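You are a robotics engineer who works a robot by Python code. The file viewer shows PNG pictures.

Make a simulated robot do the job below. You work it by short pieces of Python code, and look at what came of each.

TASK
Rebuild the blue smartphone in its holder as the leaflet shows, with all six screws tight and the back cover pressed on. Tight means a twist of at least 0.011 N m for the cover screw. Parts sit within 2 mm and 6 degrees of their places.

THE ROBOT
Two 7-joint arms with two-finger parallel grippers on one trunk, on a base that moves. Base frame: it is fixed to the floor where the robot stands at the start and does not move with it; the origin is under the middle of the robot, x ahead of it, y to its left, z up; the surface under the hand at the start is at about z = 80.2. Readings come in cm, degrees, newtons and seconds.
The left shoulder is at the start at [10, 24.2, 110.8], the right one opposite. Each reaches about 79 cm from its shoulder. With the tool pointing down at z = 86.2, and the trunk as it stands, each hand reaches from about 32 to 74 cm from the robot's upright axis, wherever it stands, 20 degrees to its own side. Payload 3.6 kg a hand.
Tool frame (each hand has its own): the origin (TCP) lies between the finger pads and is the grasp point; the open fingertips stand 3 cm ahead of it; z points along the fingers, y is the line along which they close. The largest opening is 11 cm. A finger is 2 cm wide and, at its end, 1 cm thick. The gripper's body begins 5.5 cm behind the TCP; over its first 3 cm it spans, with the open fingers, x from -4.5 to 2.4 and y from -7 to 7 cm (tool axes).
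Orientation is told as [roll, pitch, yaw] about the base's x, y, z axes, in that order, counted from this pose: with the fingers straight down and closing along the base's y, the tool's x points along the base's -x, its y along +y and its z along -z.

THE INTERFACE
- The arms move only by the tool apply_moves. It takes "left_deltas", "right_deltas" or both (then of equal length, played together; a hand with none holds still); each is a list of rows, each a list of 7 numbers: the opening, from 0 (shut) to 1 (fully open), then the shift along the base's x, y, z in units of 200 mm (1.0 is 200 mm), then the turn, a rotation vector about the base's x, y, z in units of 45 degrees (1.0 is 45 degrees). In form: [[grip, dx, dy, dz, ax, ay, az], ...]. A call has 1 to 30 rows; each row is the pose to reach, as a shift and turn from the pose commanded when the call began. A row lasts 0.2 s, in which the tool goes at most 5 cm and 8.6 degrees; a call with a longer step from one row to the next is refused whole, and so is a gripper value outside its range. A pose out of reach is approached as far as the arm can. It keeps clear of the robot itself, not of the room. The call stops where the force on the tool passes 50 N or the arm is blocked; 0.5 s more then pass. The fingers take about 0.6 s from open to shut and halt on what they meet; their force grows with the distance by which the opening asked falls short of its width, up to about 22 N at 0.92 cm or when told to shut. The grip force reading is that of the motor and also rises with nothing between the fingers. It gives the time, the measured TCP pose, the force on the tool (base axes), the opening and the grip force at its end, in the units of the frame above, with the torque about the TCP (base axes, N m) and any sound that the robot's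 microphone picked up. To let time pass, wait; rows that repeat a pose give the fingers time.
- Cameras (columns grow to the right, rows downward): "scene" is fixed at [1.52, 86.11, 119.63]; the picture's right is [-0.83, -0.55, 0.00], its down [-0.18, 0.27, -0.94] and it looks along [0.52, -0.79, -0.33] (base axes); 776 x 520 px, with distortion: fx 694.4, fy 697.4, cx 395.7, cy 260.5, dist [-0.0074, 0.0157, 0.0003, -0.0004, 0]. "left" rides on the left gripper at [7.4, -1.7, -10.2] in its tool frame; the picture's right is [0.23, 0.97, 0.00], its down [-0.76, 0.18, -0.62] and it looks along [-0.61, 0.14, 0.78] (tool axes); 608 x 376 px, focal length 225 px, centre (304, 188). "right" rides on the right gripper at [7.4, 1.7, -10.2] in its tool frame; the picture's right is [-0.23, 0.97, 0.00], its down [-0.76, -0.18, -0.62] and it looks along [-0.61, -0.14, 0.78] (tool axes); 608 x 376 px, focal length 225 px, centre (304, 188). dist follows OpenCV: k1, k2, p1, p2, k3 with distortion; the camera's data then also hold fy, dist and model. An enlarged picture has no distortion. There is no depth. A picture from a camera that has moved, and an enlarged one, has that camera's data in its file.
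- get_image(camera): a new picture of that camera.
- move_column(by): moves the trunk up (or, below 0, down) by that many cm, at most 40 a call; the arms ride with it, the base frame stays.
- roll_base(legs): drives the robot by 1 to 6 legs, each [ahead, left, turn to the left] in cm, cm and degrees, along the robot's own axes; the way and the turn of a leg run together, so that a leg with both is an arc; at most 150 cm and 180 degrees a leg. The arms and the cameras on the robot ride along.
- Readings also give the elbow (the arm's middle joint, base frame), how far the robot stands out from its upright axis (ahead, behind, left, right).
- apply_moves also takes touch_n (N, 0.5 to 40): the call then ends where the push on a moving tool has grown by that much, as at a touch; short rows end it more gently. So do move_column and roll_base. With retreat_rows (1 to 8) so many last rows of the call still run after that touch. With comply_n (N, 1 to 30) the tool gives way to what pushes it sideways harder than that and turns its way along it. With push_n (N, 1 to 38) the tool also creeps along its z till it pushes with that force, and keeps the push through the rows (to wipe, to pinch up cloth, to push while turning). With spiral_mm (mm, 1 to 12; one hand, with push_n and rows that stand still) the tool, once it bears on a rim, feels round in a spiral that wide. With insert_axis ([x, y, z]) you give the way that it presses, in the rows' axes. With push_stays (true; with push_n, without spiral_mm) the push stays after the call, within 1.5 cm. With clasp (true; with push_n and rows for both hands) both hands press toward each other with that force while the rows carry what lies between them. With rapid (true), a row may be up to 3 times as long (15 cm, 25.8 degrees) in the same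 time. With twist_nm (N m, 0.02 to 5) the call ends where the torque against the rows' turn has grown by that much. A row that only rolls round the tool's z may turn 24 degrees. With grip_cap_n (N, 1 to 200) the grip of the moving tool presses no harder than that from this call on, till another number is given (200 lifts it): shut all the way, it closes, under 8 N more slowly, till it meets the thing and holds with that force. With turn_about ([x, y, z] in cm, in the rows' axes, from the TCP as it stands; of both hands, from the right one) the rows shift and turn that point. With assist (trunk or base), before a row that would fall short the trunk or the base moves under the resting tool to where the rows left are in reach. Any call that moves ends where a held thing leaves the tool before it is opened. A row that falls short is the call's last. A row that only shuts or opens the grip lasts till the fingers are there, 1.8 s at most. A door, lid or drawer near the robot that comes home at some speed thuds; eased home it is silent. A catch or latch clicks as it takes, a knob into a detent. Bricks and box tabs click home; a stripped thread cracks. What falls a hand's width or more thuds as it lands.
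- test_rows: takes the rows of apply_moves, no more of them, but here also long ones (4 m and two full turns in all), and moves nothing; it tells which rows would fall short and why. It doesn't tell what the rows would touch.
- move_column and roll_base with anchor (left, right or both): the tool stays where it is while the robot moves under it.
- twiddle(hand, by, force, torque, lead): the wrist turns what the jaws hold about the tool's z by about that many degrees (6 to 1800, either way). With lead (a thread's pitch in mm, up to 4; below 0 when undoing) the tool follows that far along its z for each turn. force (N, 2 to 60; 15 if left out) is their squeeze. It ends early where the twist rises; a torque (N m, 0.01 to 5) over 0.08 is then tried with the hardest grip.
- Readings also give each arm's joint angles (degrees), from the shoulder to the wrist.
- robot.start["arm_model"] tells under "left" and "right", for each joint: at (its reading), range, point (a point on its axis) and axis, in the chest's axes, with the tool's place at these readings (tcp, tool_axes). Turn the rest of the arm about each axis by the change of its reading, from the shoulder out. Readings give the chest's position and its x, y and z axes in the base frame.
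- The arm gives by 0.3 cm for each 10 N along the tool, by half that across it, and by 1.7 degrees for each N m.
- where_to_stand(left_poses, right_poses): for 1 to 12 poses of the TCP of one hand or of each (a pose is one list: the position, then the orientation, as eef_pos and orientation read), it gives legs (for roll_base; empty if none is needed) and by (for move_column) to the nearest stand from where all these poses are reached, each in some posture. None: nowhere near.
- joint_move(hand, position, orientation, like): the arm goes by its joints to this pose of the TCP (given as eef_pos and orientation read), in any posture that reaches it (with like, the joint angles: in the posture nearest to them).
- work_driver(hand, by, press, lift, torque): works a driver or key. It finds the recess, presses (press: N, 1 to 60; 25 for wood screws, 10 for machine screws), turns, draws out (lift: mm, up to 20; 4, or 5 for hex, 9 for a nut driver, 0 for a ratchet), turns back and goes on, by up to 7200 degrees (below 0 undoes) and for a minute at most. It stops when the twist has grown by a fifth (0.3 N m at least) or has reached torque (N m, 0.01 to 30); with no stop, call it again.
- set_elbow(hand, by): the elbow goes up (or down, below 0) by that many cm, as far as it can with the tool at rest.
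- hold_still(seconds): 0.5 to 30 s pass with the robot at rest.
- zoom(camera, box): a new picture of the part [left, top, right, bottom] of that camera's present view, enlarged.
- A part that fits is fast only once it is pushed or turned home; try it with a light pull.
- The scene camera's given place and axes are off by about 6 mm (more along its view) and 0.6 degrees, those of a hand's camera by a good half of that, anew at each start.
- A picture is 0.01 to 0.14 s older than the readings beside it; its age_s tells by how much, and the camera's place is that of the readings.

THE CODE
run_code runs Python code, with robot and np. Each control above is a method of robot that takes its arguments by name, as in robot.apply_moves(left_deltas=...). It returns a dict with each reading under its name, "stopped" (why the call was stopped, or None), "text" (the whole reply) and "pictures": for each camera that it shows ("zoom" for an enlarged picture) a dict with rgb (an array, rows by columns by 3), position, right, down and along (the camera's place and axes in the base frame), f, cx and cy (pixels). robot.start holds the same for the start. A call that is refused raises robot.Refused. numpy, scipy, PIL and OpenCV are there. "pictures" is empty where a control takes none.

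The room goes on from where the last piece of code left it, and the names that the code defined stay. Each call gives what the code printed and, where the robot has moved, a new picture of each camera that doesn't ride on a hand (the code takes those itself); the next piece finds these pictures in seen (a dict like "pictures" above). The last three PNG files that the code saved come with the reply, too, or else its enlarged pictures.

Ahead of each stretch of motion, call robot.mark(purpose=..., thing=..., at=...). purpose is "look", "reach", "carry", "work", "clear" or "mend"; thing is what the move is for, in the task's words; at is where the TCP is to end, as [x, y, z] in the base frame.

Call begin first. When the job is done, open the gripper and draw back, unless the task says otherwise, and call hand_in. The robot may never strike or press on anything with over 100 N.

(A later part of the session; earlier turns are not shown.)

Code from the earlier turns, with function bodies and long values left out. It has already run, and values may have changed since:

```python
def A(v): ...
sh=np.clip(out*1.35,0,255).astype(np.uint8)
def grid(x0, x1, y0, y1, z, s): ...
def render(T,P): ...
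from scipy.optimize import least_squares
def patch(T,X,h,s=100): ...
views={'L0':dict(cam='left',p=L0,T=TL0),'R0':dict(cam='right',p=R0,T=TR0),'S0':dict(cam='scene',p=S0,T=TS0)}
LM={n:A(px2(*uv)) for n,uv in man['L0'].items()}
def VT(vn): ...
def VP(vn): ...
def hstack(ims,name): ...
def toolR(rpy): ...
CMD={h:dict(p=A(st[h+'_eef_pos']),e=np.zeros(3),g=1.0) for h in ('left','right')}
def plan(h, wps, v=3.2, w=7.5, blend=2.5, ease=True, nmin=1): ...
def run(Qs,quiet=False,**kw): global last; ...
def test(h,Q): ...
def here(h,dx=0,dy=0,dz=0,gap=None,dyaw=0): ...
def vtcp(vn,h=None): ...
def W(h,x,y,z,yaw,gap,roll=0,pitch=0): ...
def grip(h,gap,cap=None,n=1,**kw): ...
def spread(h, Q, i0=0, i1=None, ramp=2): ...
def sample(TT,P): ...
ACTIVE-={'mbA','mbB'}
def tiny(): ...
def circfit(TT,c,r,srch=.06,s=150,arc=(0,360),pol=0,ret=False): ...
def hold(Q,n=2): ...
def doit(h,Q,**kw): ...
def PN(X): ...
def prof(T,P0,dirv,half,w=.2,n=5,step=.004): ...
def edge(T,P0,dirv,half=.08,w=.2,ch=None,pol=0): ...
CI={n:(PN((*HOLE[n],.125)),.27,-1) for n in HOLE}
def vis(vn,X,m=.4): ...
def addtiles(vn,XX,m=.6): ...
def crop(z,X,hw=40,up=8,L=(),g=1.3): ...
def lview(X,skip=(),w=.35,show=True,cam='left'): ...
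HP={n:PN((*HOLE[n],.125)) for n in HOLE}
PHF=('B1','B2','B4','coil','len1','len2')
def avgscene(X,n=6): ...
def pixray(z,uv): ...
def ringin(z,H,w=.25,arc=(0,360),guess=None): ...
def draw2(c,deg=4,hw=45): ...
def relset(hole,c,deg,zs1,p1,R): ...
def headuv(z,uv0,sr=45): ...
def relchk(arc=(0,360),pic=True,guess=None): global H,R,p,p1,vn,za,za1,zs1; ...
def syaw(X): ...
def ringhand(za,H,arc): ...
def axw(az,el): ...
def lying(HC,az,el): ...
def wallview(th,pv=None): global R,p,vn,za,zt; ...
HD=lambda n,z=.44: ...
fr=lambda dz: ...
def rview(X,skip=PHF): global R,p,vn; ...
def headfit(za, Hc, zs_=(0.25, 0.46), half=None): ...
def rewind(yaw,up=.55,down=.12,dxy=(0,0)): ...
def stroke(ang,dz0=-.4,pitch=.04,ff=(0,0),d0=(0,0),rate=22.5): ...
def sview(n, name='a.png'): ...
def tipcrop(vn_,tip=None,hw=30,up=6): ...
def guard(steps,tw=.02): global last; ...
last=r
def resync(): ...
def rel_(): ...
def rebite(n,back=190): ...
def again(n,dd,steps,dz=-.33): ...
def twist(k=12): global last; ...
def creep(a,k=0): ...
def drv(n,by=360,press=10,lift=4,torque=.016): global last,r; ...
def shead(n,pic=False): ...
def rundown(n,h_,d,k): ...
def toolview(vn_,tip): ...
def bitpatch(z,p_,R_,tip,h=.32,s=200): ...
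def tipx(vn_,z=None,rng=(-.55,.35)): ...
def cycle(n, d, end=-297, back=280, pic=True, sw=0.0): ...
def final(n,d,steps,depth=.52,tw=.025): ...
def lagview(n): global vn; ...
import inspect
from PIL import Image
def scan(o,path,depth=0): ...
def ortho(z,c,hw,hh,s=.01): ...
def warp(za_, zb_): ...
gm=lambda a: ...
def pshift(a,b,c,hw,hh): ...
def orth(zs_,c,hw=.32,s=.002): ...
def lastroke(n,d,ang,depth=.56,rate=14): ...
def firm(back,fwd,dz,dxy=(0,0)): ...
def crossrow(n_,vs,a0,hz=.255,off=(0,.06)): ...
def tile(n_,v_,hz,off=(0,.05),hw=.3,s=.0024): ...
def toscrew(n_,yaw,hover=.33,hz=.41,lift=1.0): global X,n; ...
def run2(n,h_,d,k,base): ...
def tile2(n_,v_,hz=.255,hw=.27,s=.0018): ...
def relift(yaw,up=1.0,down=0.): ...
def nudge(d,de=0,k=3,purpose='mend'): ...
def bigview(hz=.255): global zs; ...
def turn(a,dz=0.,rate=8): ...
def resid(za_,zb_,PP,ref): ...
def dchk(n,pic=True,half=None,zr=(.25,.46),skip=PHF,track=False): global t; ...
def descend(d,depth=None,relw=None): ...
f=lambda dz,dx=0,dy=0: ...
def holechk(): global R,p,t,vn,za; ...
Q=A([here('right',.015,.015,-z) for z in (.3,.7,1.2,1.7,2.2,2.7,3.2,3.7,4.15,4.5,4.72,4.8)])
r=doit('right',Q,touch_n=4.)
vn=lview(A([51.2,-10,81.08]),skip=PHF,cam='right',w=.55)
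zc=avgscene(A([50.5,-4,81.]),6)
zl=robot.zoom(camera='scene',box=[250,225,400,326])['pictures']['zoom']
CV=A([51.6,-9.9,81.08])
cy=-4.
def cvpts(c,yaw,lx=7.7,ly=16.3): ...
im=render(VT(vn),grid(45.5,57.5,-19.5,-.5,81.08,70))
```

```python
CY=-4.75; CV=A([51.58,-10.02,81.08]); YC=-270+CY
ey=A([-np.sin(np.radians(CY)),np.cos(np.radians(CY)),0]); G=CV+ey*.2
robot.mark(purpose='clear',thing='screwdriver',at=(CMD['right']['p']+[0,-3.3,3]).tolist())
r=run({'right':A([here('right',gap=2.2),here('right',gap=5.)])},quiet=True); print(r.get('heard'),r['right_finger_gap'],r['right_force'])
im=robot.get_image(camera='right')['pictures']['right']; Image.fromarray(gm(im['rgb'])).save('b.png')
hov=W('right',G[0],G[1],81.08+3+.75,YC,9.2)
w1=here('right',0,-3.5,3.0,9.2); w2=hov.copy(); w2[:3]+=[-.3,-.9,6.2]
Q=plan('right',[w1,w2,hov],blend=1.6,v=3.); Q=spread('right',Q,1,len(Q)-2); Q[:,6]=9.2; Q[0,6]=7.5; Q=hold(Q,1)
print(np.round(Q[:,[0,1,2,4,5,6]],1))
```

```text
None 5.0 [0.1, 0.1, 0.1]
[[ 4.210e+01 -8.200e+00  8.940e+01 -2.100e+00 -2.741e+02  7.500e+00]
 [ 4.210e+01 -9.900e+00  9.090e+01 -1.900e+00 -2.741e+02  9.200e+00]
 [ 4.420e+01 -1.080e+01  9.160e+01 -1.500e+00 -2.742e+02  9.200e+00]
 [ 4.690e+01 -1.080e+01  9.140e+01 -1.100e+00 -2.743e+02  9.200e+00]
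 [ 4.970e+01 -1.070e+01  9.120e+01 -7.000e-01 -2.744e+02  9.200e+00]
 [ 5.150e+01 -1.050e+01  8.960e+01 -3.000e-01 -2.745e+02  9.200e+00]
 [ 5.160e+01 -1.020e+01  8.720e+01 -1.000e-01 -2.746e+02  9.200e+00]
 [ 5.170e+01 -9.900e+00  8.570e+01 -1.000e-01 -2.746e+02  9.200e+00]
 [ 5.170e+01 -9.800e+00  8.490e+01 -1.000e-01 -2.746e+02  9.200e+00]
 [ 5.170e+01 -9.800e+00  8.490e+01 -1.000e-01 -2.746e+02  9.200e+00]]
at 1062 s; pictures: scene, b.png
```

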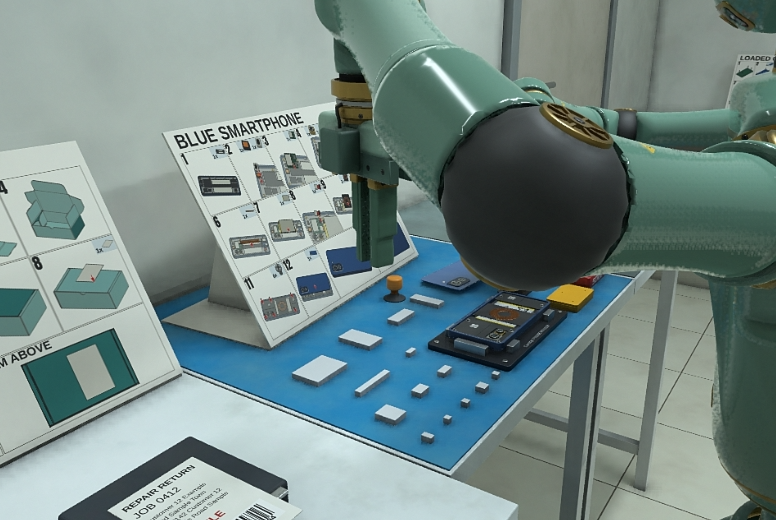

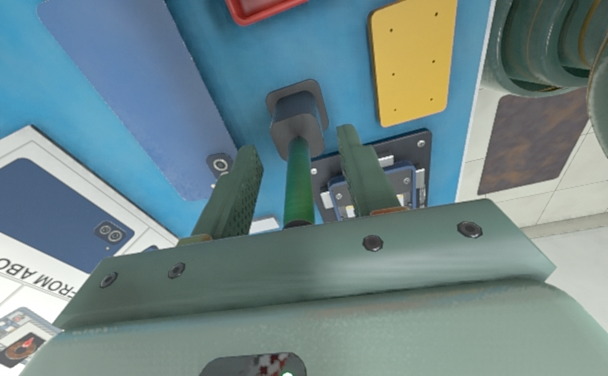

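```python
robot.mark(purpose='reach',thing='back cover',at=(hov[:3]-[0,0,.92]).tolist())
r=doit('right',Q); print(r.get('heard'))
vn=lview(CV,skip=PHF,cam='right',w=.55)
addtiles(vn,[q for q in cvpts(CV,CY) if vis(vn,q)]+[LM['lens1'],LM['lens2'],LM['flash']],m=.9); print(len(VT(vn)))
im=render(VT(vn),grid(45.5,57.5,-19.5,-.5,81.08,70)); Image.fromarray(gm(im)).save('a.png')
im=robot.get_image(camera='right')['pictures']['right']; Image.fromarray(gm(im['rgb'])).resize((1216,752),Image.LANCZOS).save('b.png')
```

```text
t 1064.3 stop=None | right p[51.74, -9.76, 84.77] o[0.2, -0.1, 85.1] F[0.4, -0.7, 0.6] gap 9.17 gf 0.0 right joints allow a turn about the tool's z of: [70.0, -300.0]
None
R123 {'HS4': 0.12, 'H1': 0.1, 'H2': 0.07} tcp [51.555 -9.816 84.878] [3.000e-01 2.000e-02 8.513e+01] minus cmd [-0.182  0.005 -0.022]
16
at 1064 s; pictures: scene, a.png, b.png
```

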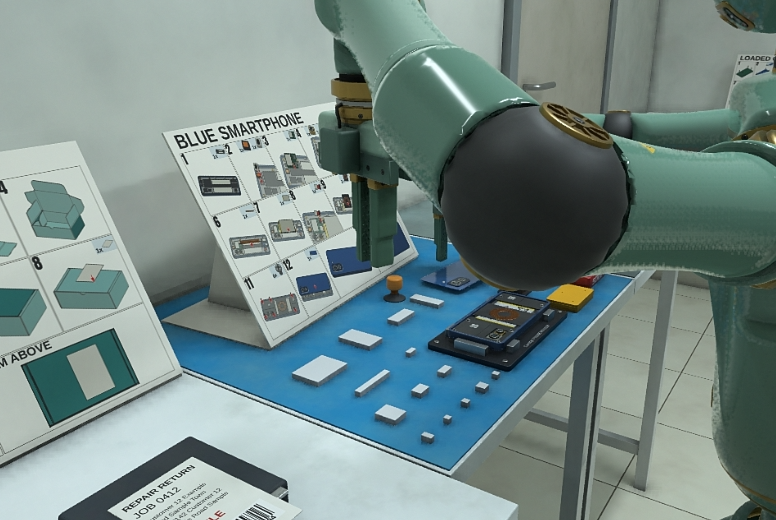

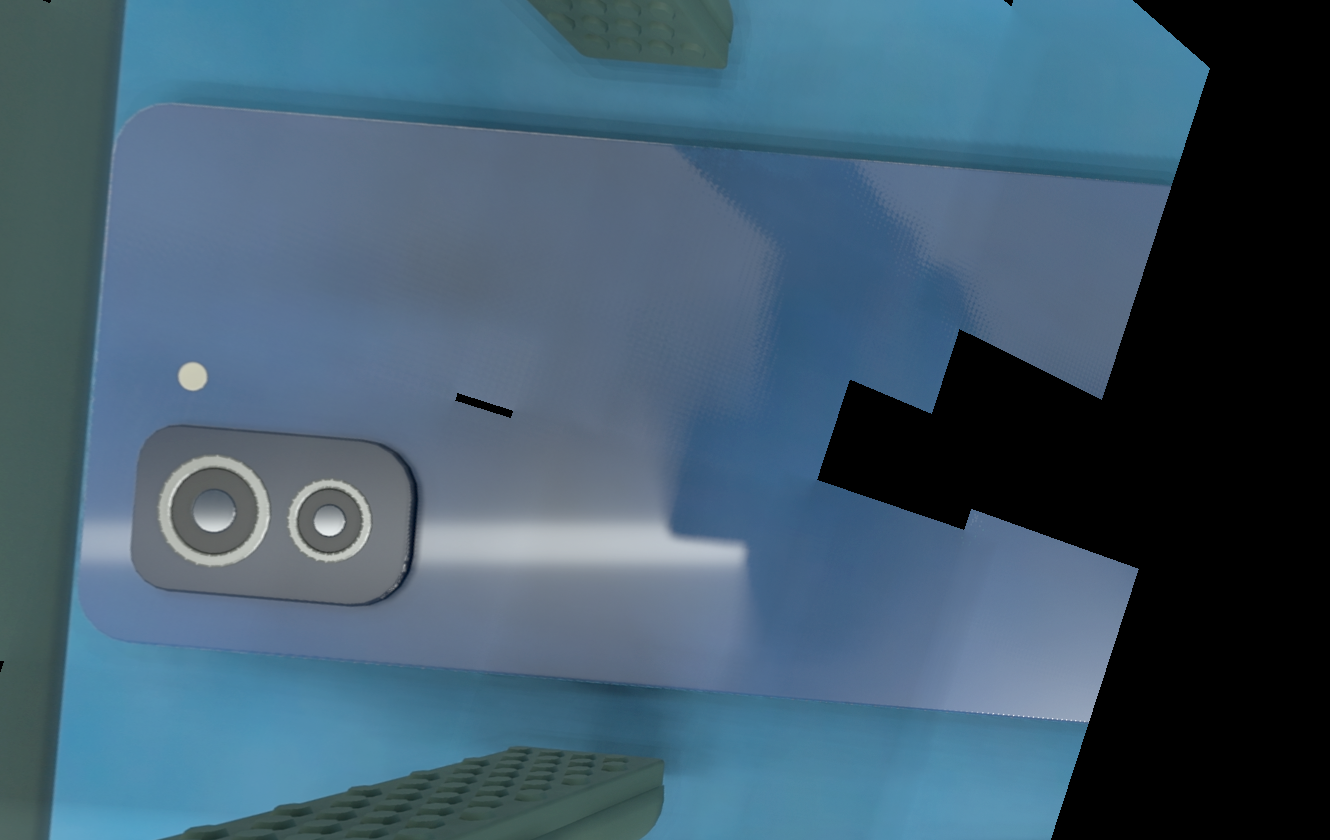

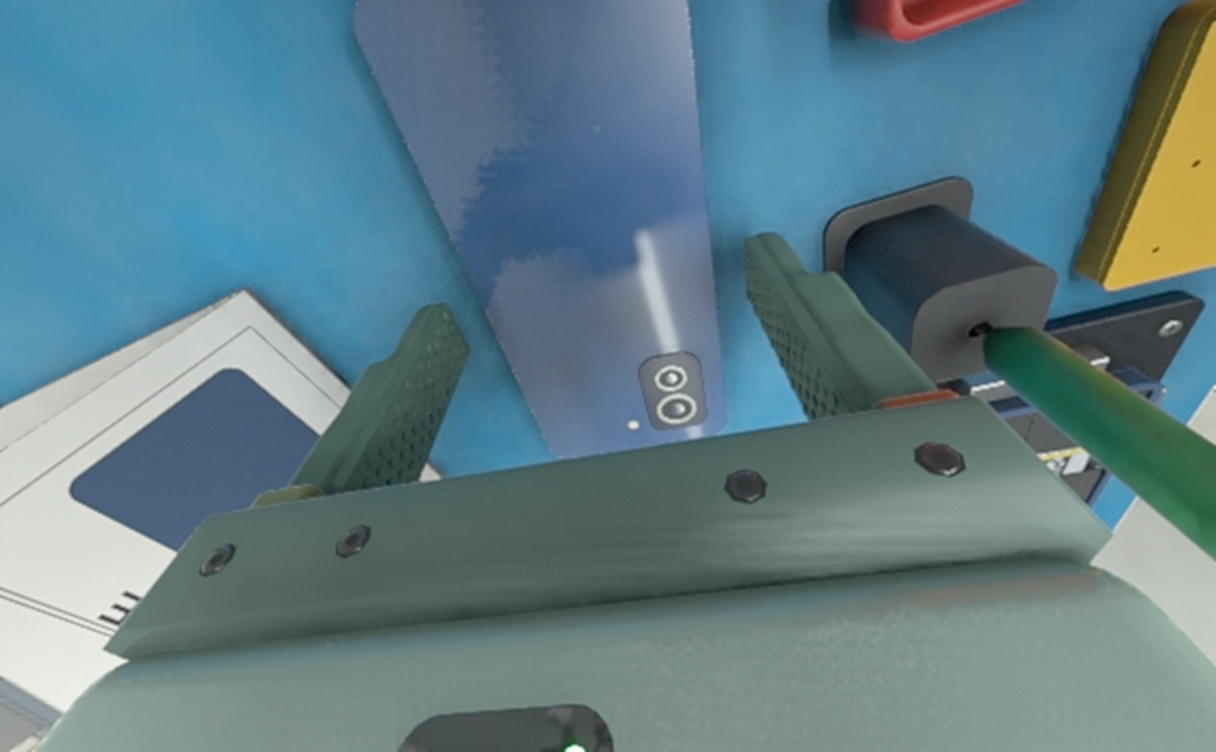

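```python
def axes2(yaw):
    a=np.radians(yaw); return A([np.cos(a),np.sin(a),0]),A([-np.sin(a),np.cos(a),0])
def outline(TT,c,yaw,lx=7.7,ly=16.3,vs=np.arange(-6.5,7.1,.5),us=np.arange(-2.8,2.9,.7),half=.13,show=True):
    ex,ey=axes2(yaw); o={}
    for sd,sg in (('n',1),('s',-1)):
        E=[(v,sg*lx/2+sg*edge(TT,c+ey*v+sg*ex*lx/2,sg*ex,half=half,w=.15)) for v in vs if sample(TT,(c+ey*v+sg*ex*lx/2+A([[.3,.3,0],[-.3,-.3,0],[.3,-.3,0],[-.3,.3,0]]))[None])[1].all()]
        E=A(E); so=least_squares(lambda x:E[:,1]-x[0]-x[1]*E[:,0],[sg*lx/2,0],loss='cauchy',f_scale=.01); o[sd]=so.x
        if show: print(sd,'at 0:',round(so.x[0],3),'yaw',round(yaw-np.degrees(so.x[1]),2),'med',round(np.median(np.abs(so.fun)),3),len(E))
    E=[ly/2+edge(TT,c+ex*u+ey*ly/2,ey,half=half,w=.15) for u in us]; o['w']=np.median(E)
    if show: print('top end',np.round(E,2))
    return o
for v_ in ('R122','R123'):
    print(v_); o=outline(VT(v_),CV,CY)
    for nm_,r0,pol,zz_ in (('lens1',.77,-1,81.21),('lens2',.58,-1,81.21),('flash',.205,-1,81.08)):
        c,rr,e,k=circfit(VT(v_),A([*LM[nm_][:2],zz_]),r0,srch=.09,pol=pol); print('  ',nm_,np.round(c,3),round(rr,3),round(e,4),k)
print('scene'); 
for nm_,r0,pol,zz_ in (('lens1',.77,-1,81.21),('lens2',.58,-1,81.21),('flash',.205,-1,81.08)):
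    c,rr,e,k=circfit([zc],A([*LM[nm_][:2],zz_]),r0,srch=.09,pol=pol); print('  ',nm_,np.round(c,3),round(rr,3),round(e,4),k)
print(VP('R122')['position'],VP('R123')['position'])
p,R=vtcp('R123'); zs=avgscene(p+R@A([0,-4.6,3]),4); L=[[p+R@A([x,sg*4.6,z]) for x,z in ((-1,1),(-1,3),(1,3),(1,1))] for sg in (1,-1)]+[[CV+axes2(CY)[0]*3.85+axes2(CY)[1]*v for v in (-7,7)]]
m=CV+[4,0,.5]; hstack([crop(zs,m,hw=90,up=4,g=1.6),crop(zs,m,hw=90,up=4,g=1.6,L=L)],'a.png')
```

```text
R122
n at 0: 3.846 yaw -4.84 med 0.003 28
s at 0: -3.911 yaw -5.01 med 0.006 27
top end [8.19 8.19 8.18 8.19 8.18 8.18 8.18 8.18 8.14]
   lens1 [50.197 -3.713 81.21 ] 0.803 0.0022 60
   lens2 [50.059 -5.35  81.21 ] 0.604 0.0016 60
   flash [52.125 -3.289 81.08 ] 0.205 0.0018 60
R123
n at 0: 3.859 yaw -4.74 med 0.001 28
s at 0: -3.87 yaw -4.9 med 0.001 27
top end [8.25 8.24 8.24 8.23 8.23 8.22 8.22 8.21 8.21]
   lens1 [50.186 -3.685 81.21 ] 0.78 0.0043 60
   lens2 [50.047 -5.318 81.21 ] 0.581 0.0048 60
   flash [52.121 -3.253 81.08 ] 0.204 0.0013 60
scene
   lens1 [50.246 -3.718 81.21 ] 0.804 0.0051 52
   lens2 [50.107 -5.366 81.21 ] 0.605 0.0068 54
   flash [52.165 -3.248 81.08 ] 0.206 0.0064 54
[ 39.44332979 -14.22297017  98.12471889] [ 49.05434687 -16.4080367   94.50819348]
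at 1064 s; pictures: a.png
```

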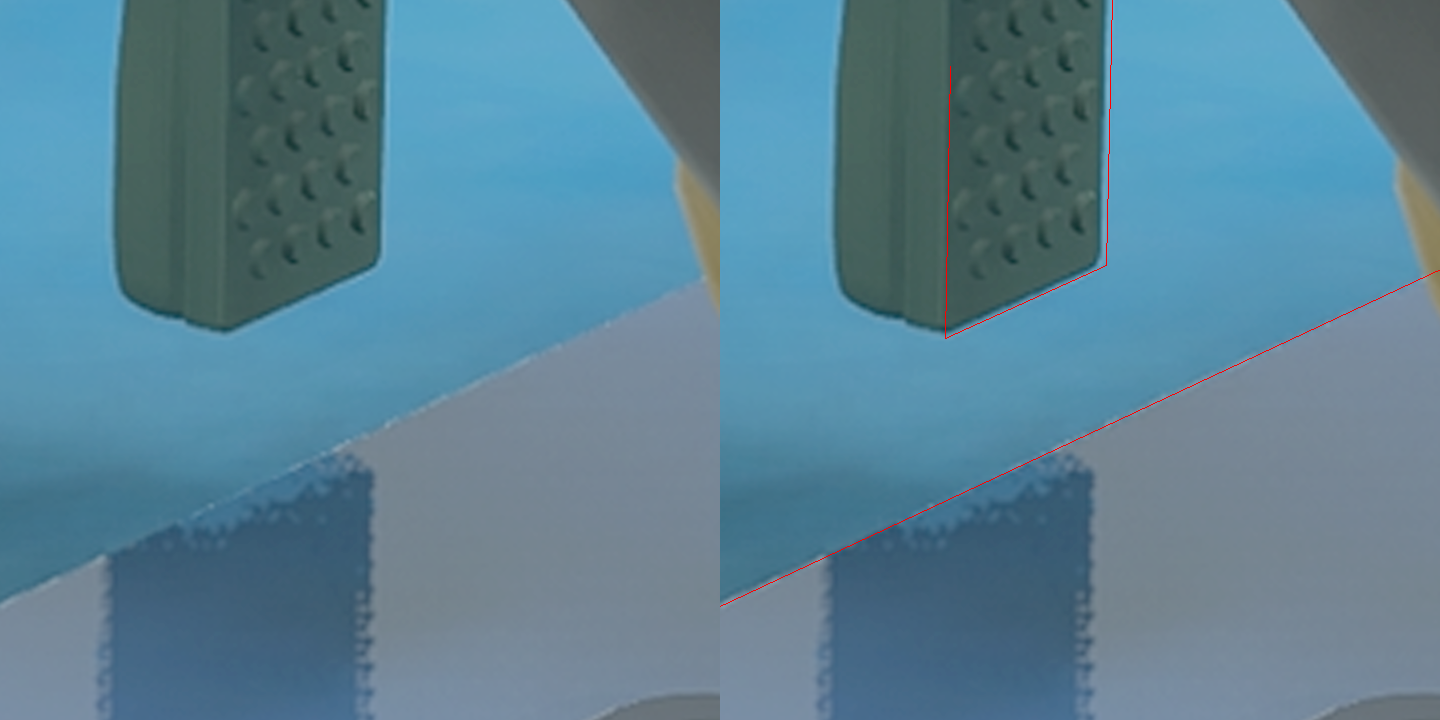

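```python
ex,ey=axes2(-4.85)
print('bottom end',[round(8.15+edge(VT('R122'),CV+ex*u-ey*8.15,-ey,half=.15,w=.05),3) for u in (2.7,2.9,3.1,3.3)],'top',[round(8.15+edge(VT('R122'),CV+ex*u+ey*8.15,ey,half=.15,w=.05),3) for u in (2.7,2.9,3.1,3.3)])
for k_ in ('lens1','lens2','flash'):
    (ACTIVE.discard if hasattr(ACTIVE,'discard') else ACTIVE.remove)(k_)
a=here('right'); Q=[]
for f_,g_ in ((.3,9.0),(.65,8.7),(.9,8.5),(1,8.4),(1,8.4)):
    q=here('right',.035*f_,0,-1.0*f_,g_); q[3]-=.2*f_; Q.append(q)
r=doit('right',A(Q))
vn=lview(CV,skip=PHF,cam='right',w=.55)
p,R=vtcp(vn); zs=avgscene(p+R@A([0,-4.2,3]),4); L=[[p+R@A([x,sg*4.2,z]) for x,z in ((-1,1),(-1,3),(1,3),(1,1))] for sg in (1,-1)]+[[CV+ex*3.85+ey*v for v in (-7,7)]]
m=CV+[4,0,.2]; hstack([crop(zs,m,hw=70,up=5,g=1.6),crop(zs,m,hw=70,up=5,g=1.6,L=L)],'a.png'); print([round((p+R@A([0,s*4.2,3]))[2],3) for s in (1,-1)])
```

```text
bottom end [8.236, 8.28, 8.231, 8.2] top [8.143, 8.157, 8.134, 8.122]
t 1065.4 stop=None | right p[51.71, -9.92, 83.85] o[-0.2, -0.4, 85.2] F[1.7, 0.0, 0.6] gap 8.46 gf 0.0 right joints allow a turn about the tool's z of: [70.0, -300.0]
R124 nothing found
[np.float64(80.82), np.float64(80.858)]
at 1065 s; pictures: scene, a.png
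```

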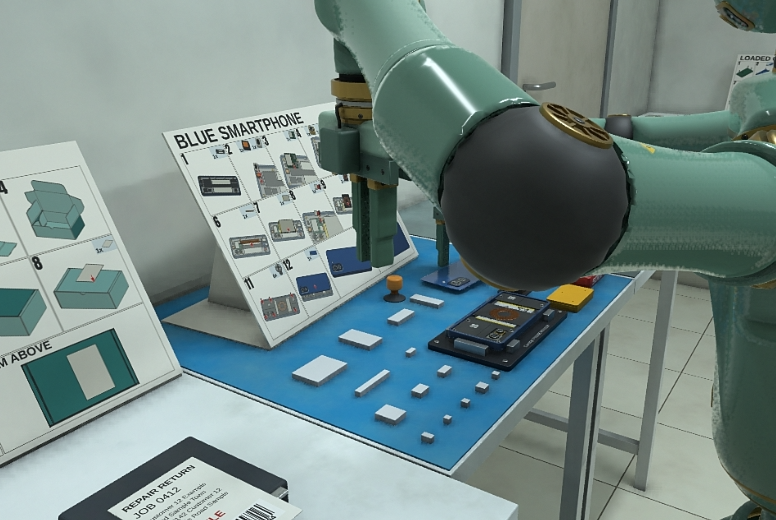

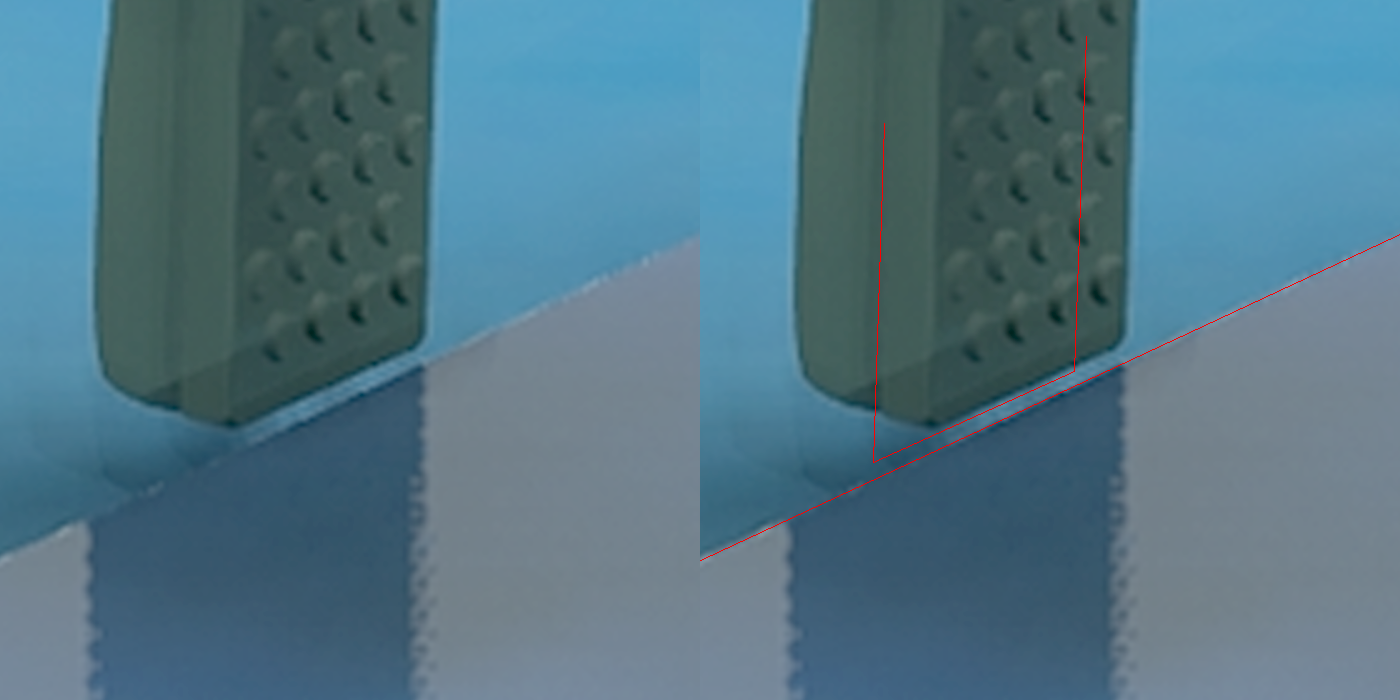

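```python
r=grip('right',0,cap=10); print(r['right_finger_gap'],r['right_grip_force'],r['right_force'])
vn=lview(CV,skip=PHF,cam='right',w=.55)
CMK={'cl1':(A([50.186,-3.685,81.21]),.78,-1),'cl2':(A([50.047,-5.318,81.21]),.581,-1),'cfl':(A([52.121,-3.253,81.08]),.204,-1)}
p,R=vtcp(vn); zs=avgscene(CV+[3.85,0,.2],4); L=[[CV+ex*3.85+ey*v for v in (-7,7)]]
m=CV+[4,0,.2]; hstack([crop(zs,m,hw=70,up=5,g=1.6),crop(zs,m,hw=70,up=5,g=1.6,L=L)],'a.png')
zc2=avgscene(A([50.5,-4,81.]),6)
for nm_,(c0,r0,pol) in CMK.items(): c,rr,e,k=circfit([zc2],c0,r0,srch=.12,pol=pol); print('scene',nm_,np.round(c,3),round(rr,3))
im=robot.get_image(camera='right')['pictures']['right']; Image.fromarray(gm(im['rgb'])).resize((1216,752),Image.LANCZOS).save('b.png')
```

```text
t 1066.2 stop=None | right p[51.56, -9.9, 83.8] o[-0.2, -0.3, 85.3] F[0.8, 0.1, 0.0] gap 7.74 gf 8.5 right joints allow a turn about the tool's z of: [70.0, -300.0]
7.74 8.5 [0.8, 0.1, 0.0]
R125 {'HS3': 0.09, 'HS4': 0.12, 'H1': 0.09} tcp [51.378 -9.782 83.782] [ 3.000e-02 -3.000e-01  8.516e+01] minus cmd [-0.394  0.038 -0.118]
scene cl1 [50.25  -3.803 81.21 ] 0.767
scene cl2 [50.028 -5.332 81.21 ] 0.465
scene cfl [52.198 -3.355 81.08 ] 0.207
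at 1066 s; pictures: scene, a.png, b.png
```

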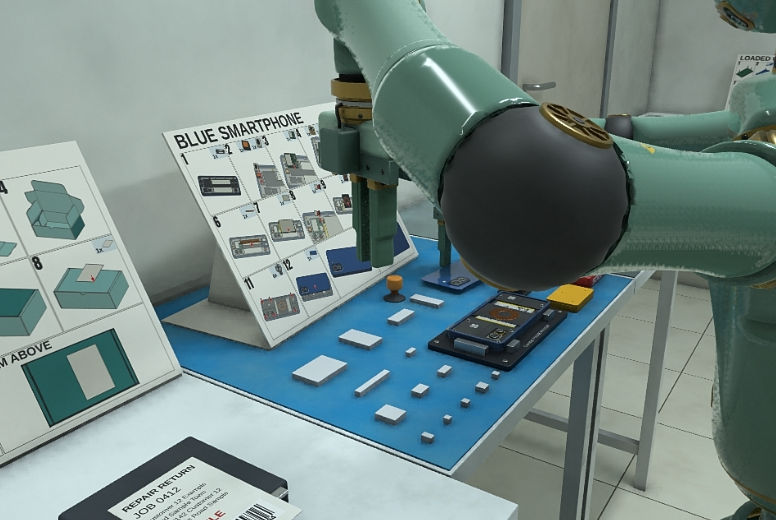

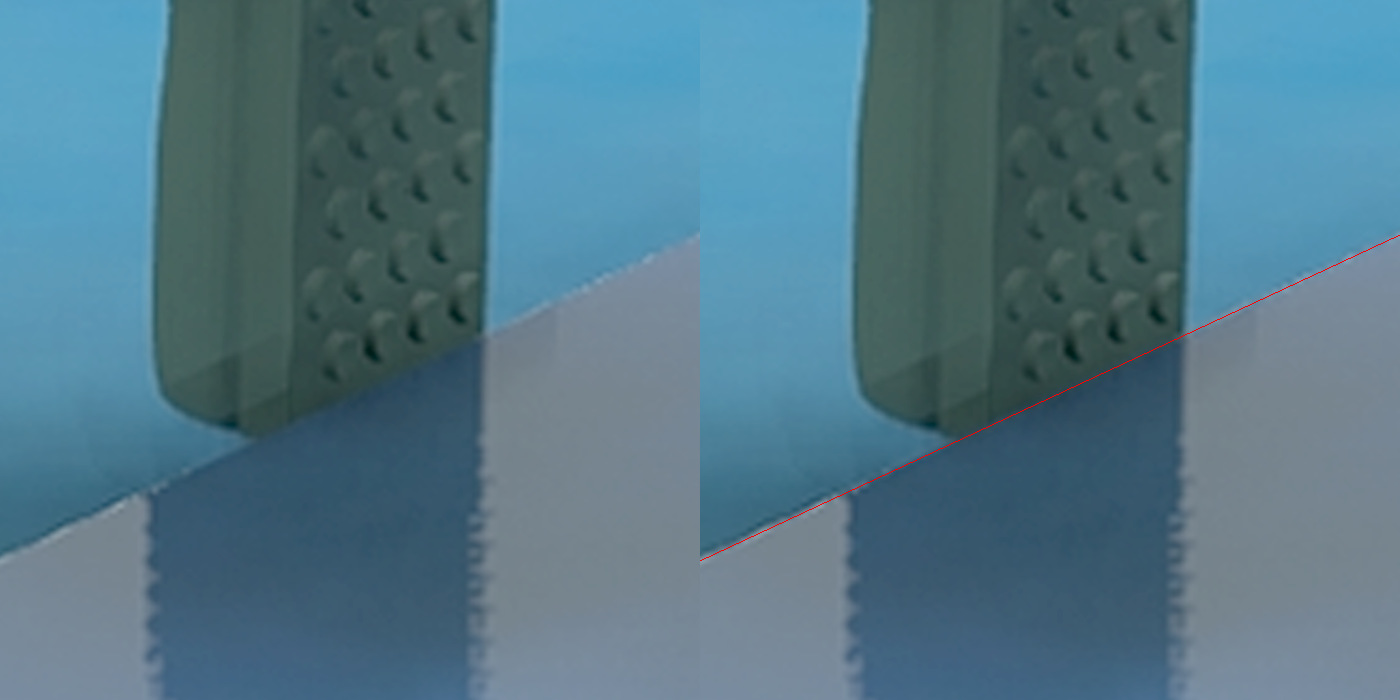

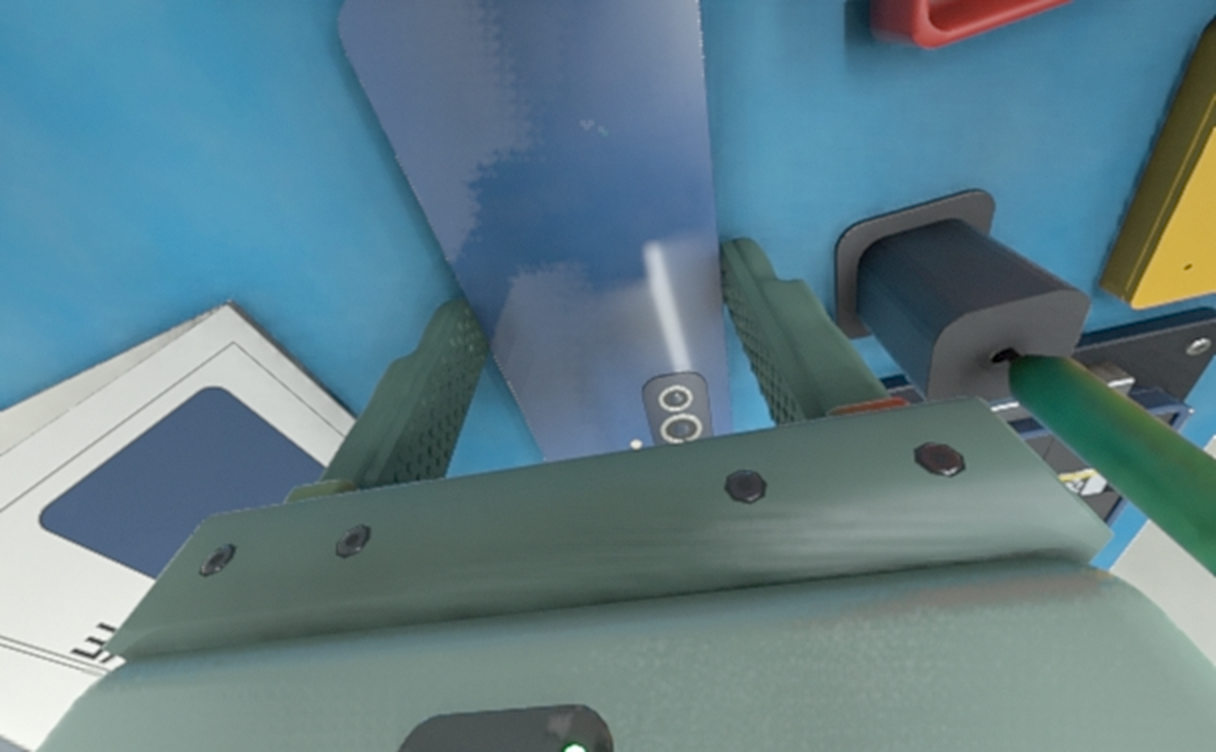

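```python
Zp=[avgscene(A([37.5,12,82.53]),6),avgscene(A([37.5,3,82.53]),6)]
obs_=[]
for nm_,Xl,r0,pol in [('len1',(-1.9,4.65,.25),.21,0),('len2',(-1.9,3.0,.25),.165,0)]:
    c,rr,e,k=circfit(Zp[:1],CI[nm_][0],CI[nm_][1],srch=.08,pol=CI[nm_][2]); print(nm_,np.round(c-CI[nm_][0],3),round(rr,3),round(e,4)); obs_.append((CI[nm_][0],c))
c,rr,e,k=circfit(Zp[1:],CI['coil'][0],CI['coil'][1],srch=.1,pol=CI['coil'][2]); print('coil',np.round(c-CI['coil'][0],3),round(rr,3),round(e,4))
for nm_ in ('HS1','HS2','HS4'):
    c,rr,e,k=circfit([avgscene(CI[nm_][0],4)],CI[nm_][0],CI[nm_][1],srch=.08,pol=CI[nm_][2],arc=(syaw(CI[nm_][0])-100,syaw(CI[nm_][0])+100)); print(nm_,np.round(c-CI[nm_][0],3),round(rr,3),round(e,4))
for n_ in HP: print(n_,np.round(shead(n_)[2]-HP[n_],2)[:2],end=' ')
robot.mark(purpose='carry',thing='back cover',at=[37.5,7.2,85.65])
Q=A([here('right',0,dy,dz) for dy,dz in ((0,.25),(0,.7),(.1,1.4),(.4,2.3),(.8,3.0),(1.,3.3))])
r=doit('right',Q); print(r.get('heard'),r['right_finger_gap'])
im=robot.get_image(camera='right')['pictures']['right']; Image.fromarray(gm(im['rgb'])).resize((1216,752),Image.LANCZOS).save('b.png')
zc3=avgscene(A([51,-5,84.]),4); Image.fromarray(gm(zc3['rgb'])).resize((1552,1038),Image.LANCZOS).save('a.png')
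```

```text
len1 [ 0.046 -0.011  0.   ] 0.23 0.006
len2 [ 0.028 -0.012  0.   ] 0.172 0.0047
coil [ 0.042 -0.022  0.   ] 0.875 0.0073
HS1 [ 0.017 -0.019  0.   ] 0.29 0.0105
HS2 [ 0.005 -0.035  0.   ] 0.29 0.0076
HS4 [ 0.01  -0.004  0.   ] 0.29 0.009
B1 [ 0.04 -0.02] B2 [ 0.03 -0.01] B3 [0.   0.01] B4 [ 0.06 -0.05] B5 [0.03 0.  ] B6 [0.01 0.01] t 1067.7 stop=None | right p[51.7, -8.85, 87.09] o[-0.1, -0.4, 85.1] F[0.3, 0.3, -0.5] gap 7.73 gf 8.6 right joints allow a turn about the tool's z of: [70.0, -300.0]
None 7.73
at 1068 s; pictures: scene, b.png, a.png
```

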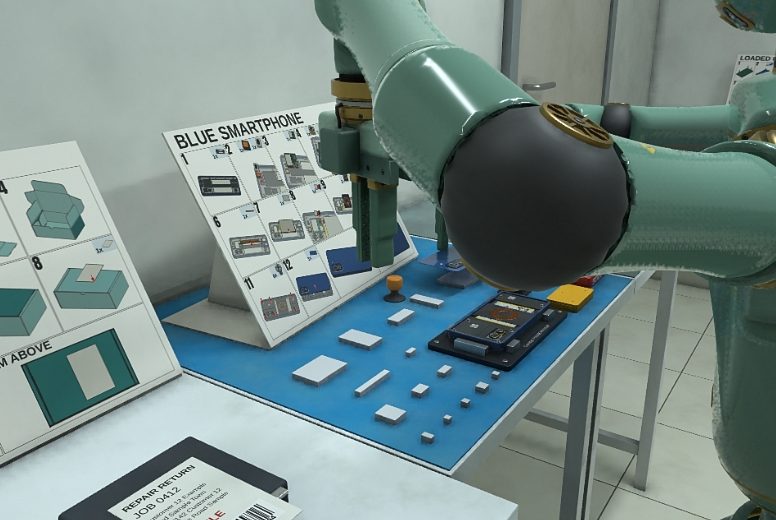

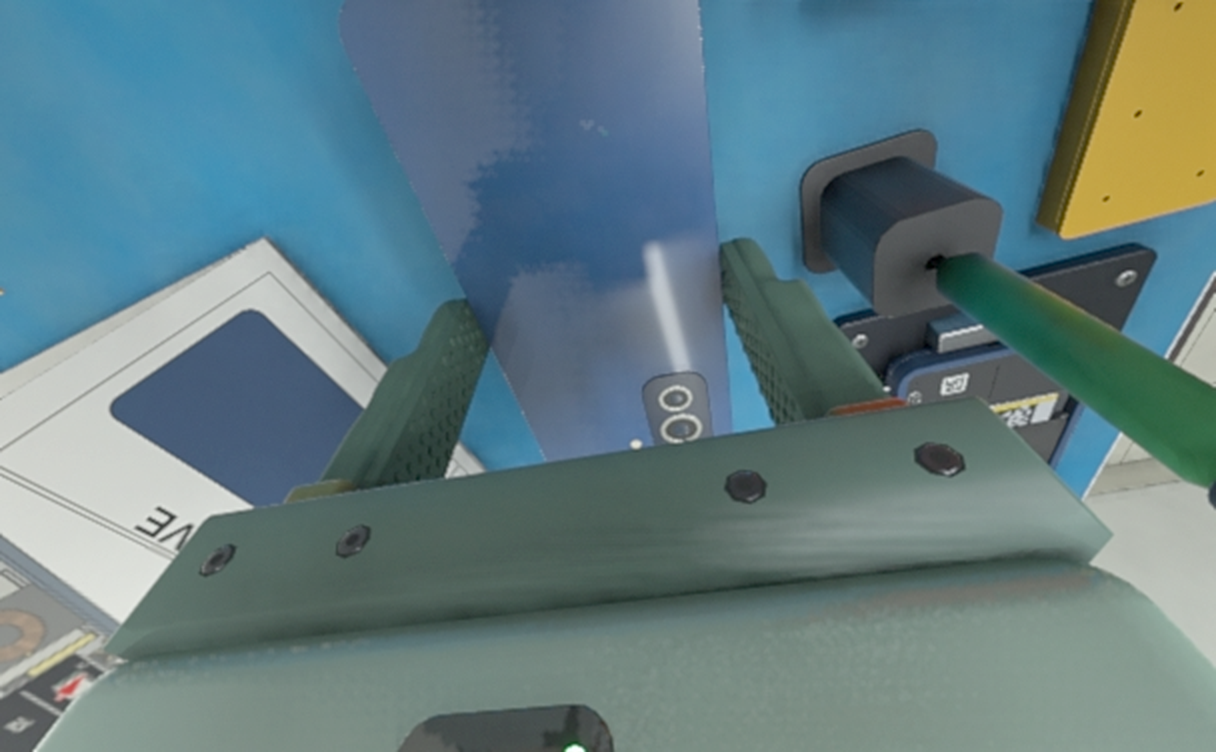

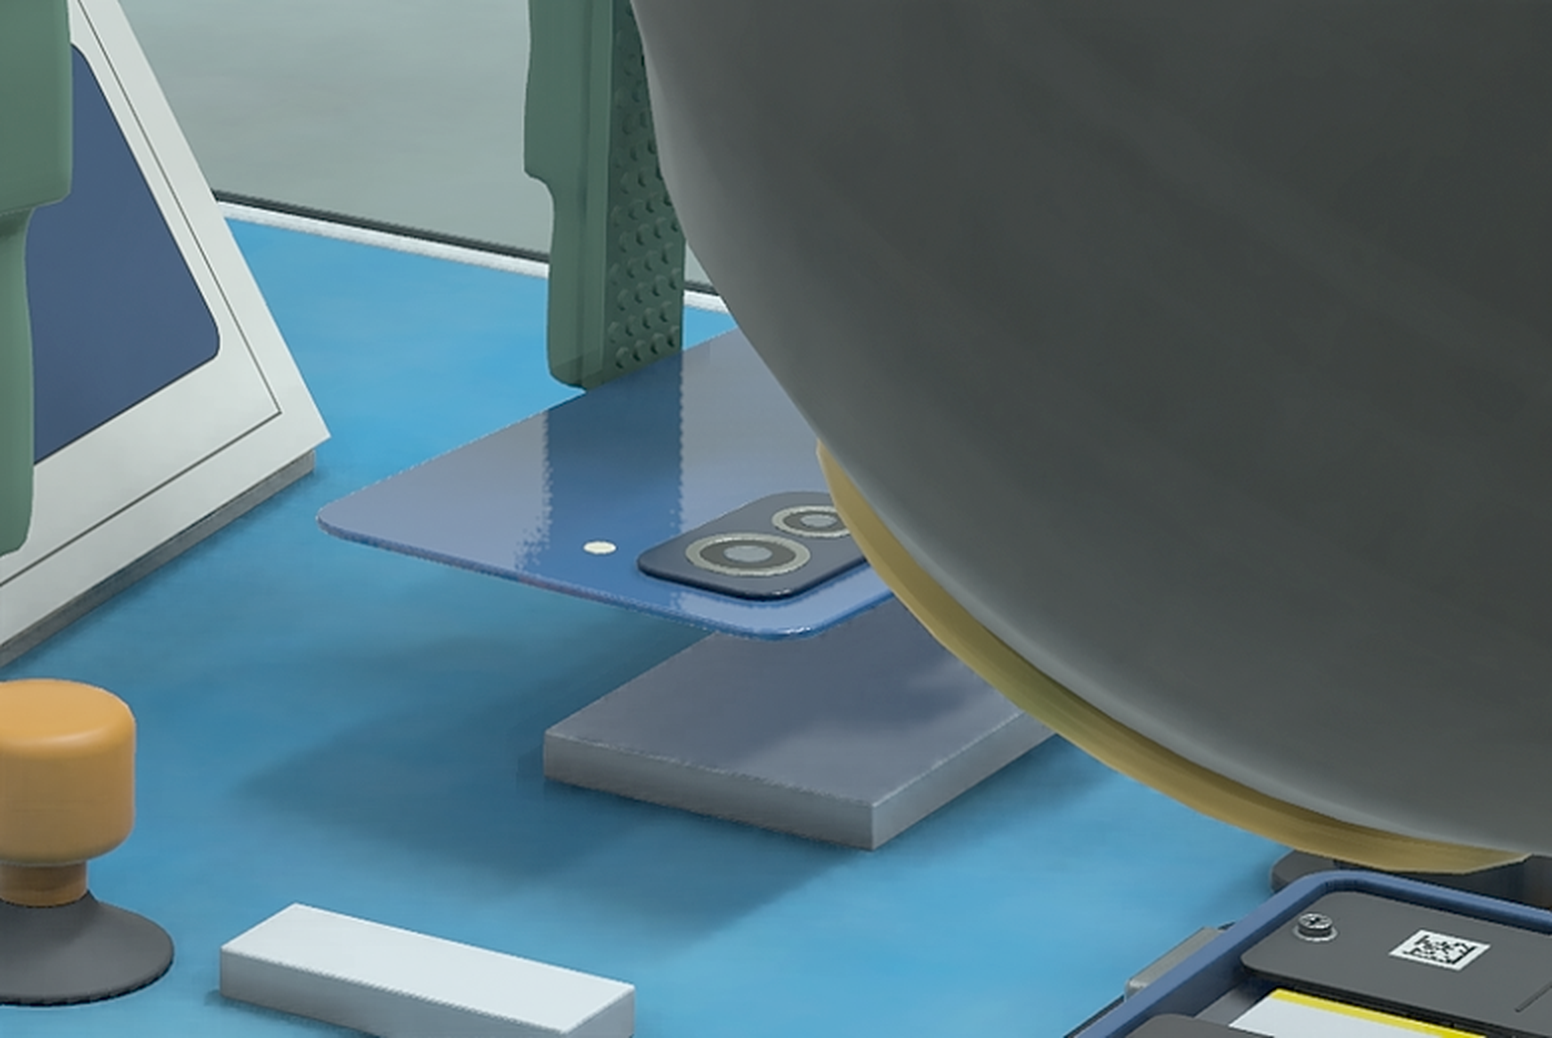

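```python
hov=W('right',37.48,7.21,86.25,-270.34,0); y0=CMD['right']['e']
wp=lambda x,y,z:np.r_[x,y,z,y0,0]
Q=plan('right',[wp(51.5,-5,88.7),wp(51.0,4.2,88.9),wp(41.5,7.0,88.3),hov+[.3,0,.9,0,0,0,0],hov],blend=3.0,v=2.6); Q=spread('right',Q,0,len(Q)-2); Q=hold(Q,1)
# clearance of cover, body and camera from the standing driver, and of cover from the suction cup
def boxd(P,q,lo,hi):
    v=toolR(q[3:6]).T@(P-q[:3]); return np.linalg.norm(np.maximum(0,np.maximum(A(lo)-v,v-A(hi))))
DRV=[A([41.93,-7.45,z]) for z in np.arange(84,94.6,.5)]
for q in Q: print(np.round(q[:3],1),'cover',round(min(boxd(P_,q,(-8.1,-3.9,2.7),(8.4,3.9,3.1)) for P_ in DRV),1),'body',round(min(boxd(P_,q,(-4.5,-7,-9),(2.4,7,-5.4)) for P_ in DRV),1),'cam',round(min(boxd(P_,q,(2,-2,-14),(10.5,5.5,-7.5)) for P_ in DRV),1),'cup',round(boxd(A([55.9,5,84.5]),q,(-8.1,-5,0),(8.4,5,3.1)),1))
print(test('right',Q))
tiny()
```

```text
[51.7 -7.9 87.6] cover 5.9 body 2.8 cam 4.6 cup 5.1
[51.6 -6.  88.3] cover 5.6 body 2.5 cam 4.2 cup 3.3
[51.4 -3.6 88.7] cover 5.4 body 3.0 cam 4.1 cup 1.3
[51.3 -1.1 88.8] cover 5.1 body 4.8 cam 3.9 cup 1.2
[51.2  1.3 88.8] cover 5.0 body 7.0 cam 3.8 cup 1.3
[50.3  3.6 88.8] cover 5.1 body 9.0 cam 3.2 cup 1.3
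[48.3  5.  88.7] cover 4.7 body 10.2 cam 2.8 cup 2.8
[46.   5.7 88.6] cover 4.8 body 10.8 cam 3.1 cup 5.1
[43.6  6.4 88.4] cover 5.5 body 11.4 cam 3.6 cup 7.4
[41.2  6.9 88.1] cover 6.0 body 12.0 cam 4.0 cup 9.7
[39.1  7.1 87.6] cover 6.2 body 12.2 cam 4.2 cup 11.8
[37.9  7.2 87. ] cover 6.3 body 12.2 cam 4.6 cup 13.0
[37.6  7.2 86.3] cover 6.3 body 12.2 cam 4.8 cup 13.3
[37.6  7.2 86.3] cover 6.3 body 12.2 cam 4.8 cup 13.3
every row is in reach
at 1068 s; pictures: scene, n.png
```

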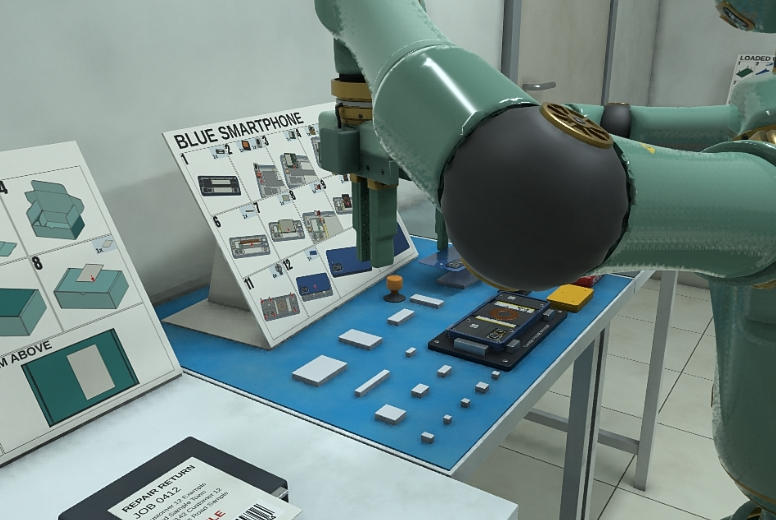

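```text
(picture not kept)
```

```python
M=robot.start['arm_model']['right']; print(M.keys() if isinstance(M,dict) else M)
print(M)
print(last['right_elbow'],last['right_joint angles'],last['chest position'])
for v_ in ('R82','R90','R112','R120','R122','R123'): print(v_,views[v_]['st']['right_eef_pos'],views[v_]['st']['right_orientation'][2],views[v_]['st']['right_elbow'])
im=robot.get_image(camera='right')['pictures']['right']
tiny()
```

```text
dict_keys(['at', 'range', 'point', 'axis', 'slides', 'tcp', 'tool_axes'])
{'at': [133.41, 25.1, -100.52, 100.1, -96.64, 107.35, -142.19], 'range': [[-66.0, 170.0], [-23.0, 147.0], [-147.0, 147.0], [2.0, 144.0], [-164.0, 164.0], [-164.0, 164.0], [-172.0, 172.0]], 'point': [[1.93, -17.38, 0.01], [1.93, -24.18, 0.01], [8.08, -28.15, 5.84], [23.69, -34.82, 19.89], [28.62, -26.82, 22.15], [34.62, -8.19, 22.99], [35.85, -8.19, 17.63]], 'axis': [[0.0, -1.0, -0.0001], [0.6877, 0.0001, -0.726], [0.6575, -0.4242, 0.6227], [-0.6199, 0.1653, 0.7671], [0.3064, 0.9509, 0.0427], [-0.406, 0.684, -0.606], [0.223, -0.0001, -0.9748]], 'slides': [False, False, False, False, False, False, False], 'tcp': [38.86, -8.2, 4.47], 'tool_axes': [[-0.9748, -0.0002, -0.223], [-0.0002, 1.0, -0.0001], [0.223, -0.0001, -0.9748]]}
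[36.48, -33.25, 102.22] [99.2, 22.4, -78.5, 88.2, -138.8, 121.5, 117.6] [5.18, 0.08, 106.1]
R82 [34.57, 14.59, 91.6] -7.2 [34.53, -13.72, 116.11]
R90 [34.64, 10.76, 91.5] 18.5 [35.74, -17.72, 114.88]
R112 [34.71, 0.59, 91.35] -5.0 [36.47, -27.97, 114.94]
R120 [34.57, 0.87, 91.57] 85.5 [37.73, -26.76, 102.31]
R122 [42.07, -7.38, 88.59] 85.6 [35.7, -35.28, 100.78]
R123 [51.74, -9.76, 84.77] 85.1 [36.21, -34.03, 100.97]
at 1068 s; pictures: n.png
```

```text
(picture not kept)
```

```python
r=doit('right',Q); print(r.get('heard'),r['right_finger_gap'],r['right_elbow'])
PC=PN((0,-1.55,.3))
vn=lview(PC,skip=PHF,cam='right',w=.55)
addtiles(vn,[q for q in cvpts(PC+[0,0,.7],0) if vis(vn,q)]+[PN((-1.9,4.65,1.1)),PN((-1.9,3.,1.1))],m=.9)
im=render(VT(vn),grid(31.5,43.5,-3.5,16,83.4,70)); Image.fromarray(gm(im)).save('a.png')
zc3=avgscene(A([37,11,83.]),5); Image.fromarray(gm(zc3['rgb'])).resize((1552,1038),Image.LANCZOS).save('b.png')
```

```text
t 1070.7 stop=None | right p[37.5, 7.18, 86.16] o[0.1, -0.4, 89.7] F[0.4, -0.1, 0.0] gap 7.73 gf 8.6 right joints allow a turn about the tool's z of: [40.0, -330.0]
None 7.73 [37.82, -21.46, 100.03]
R126 nothing found
at 1071 s; pictures: scene, a.png, b.png
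```

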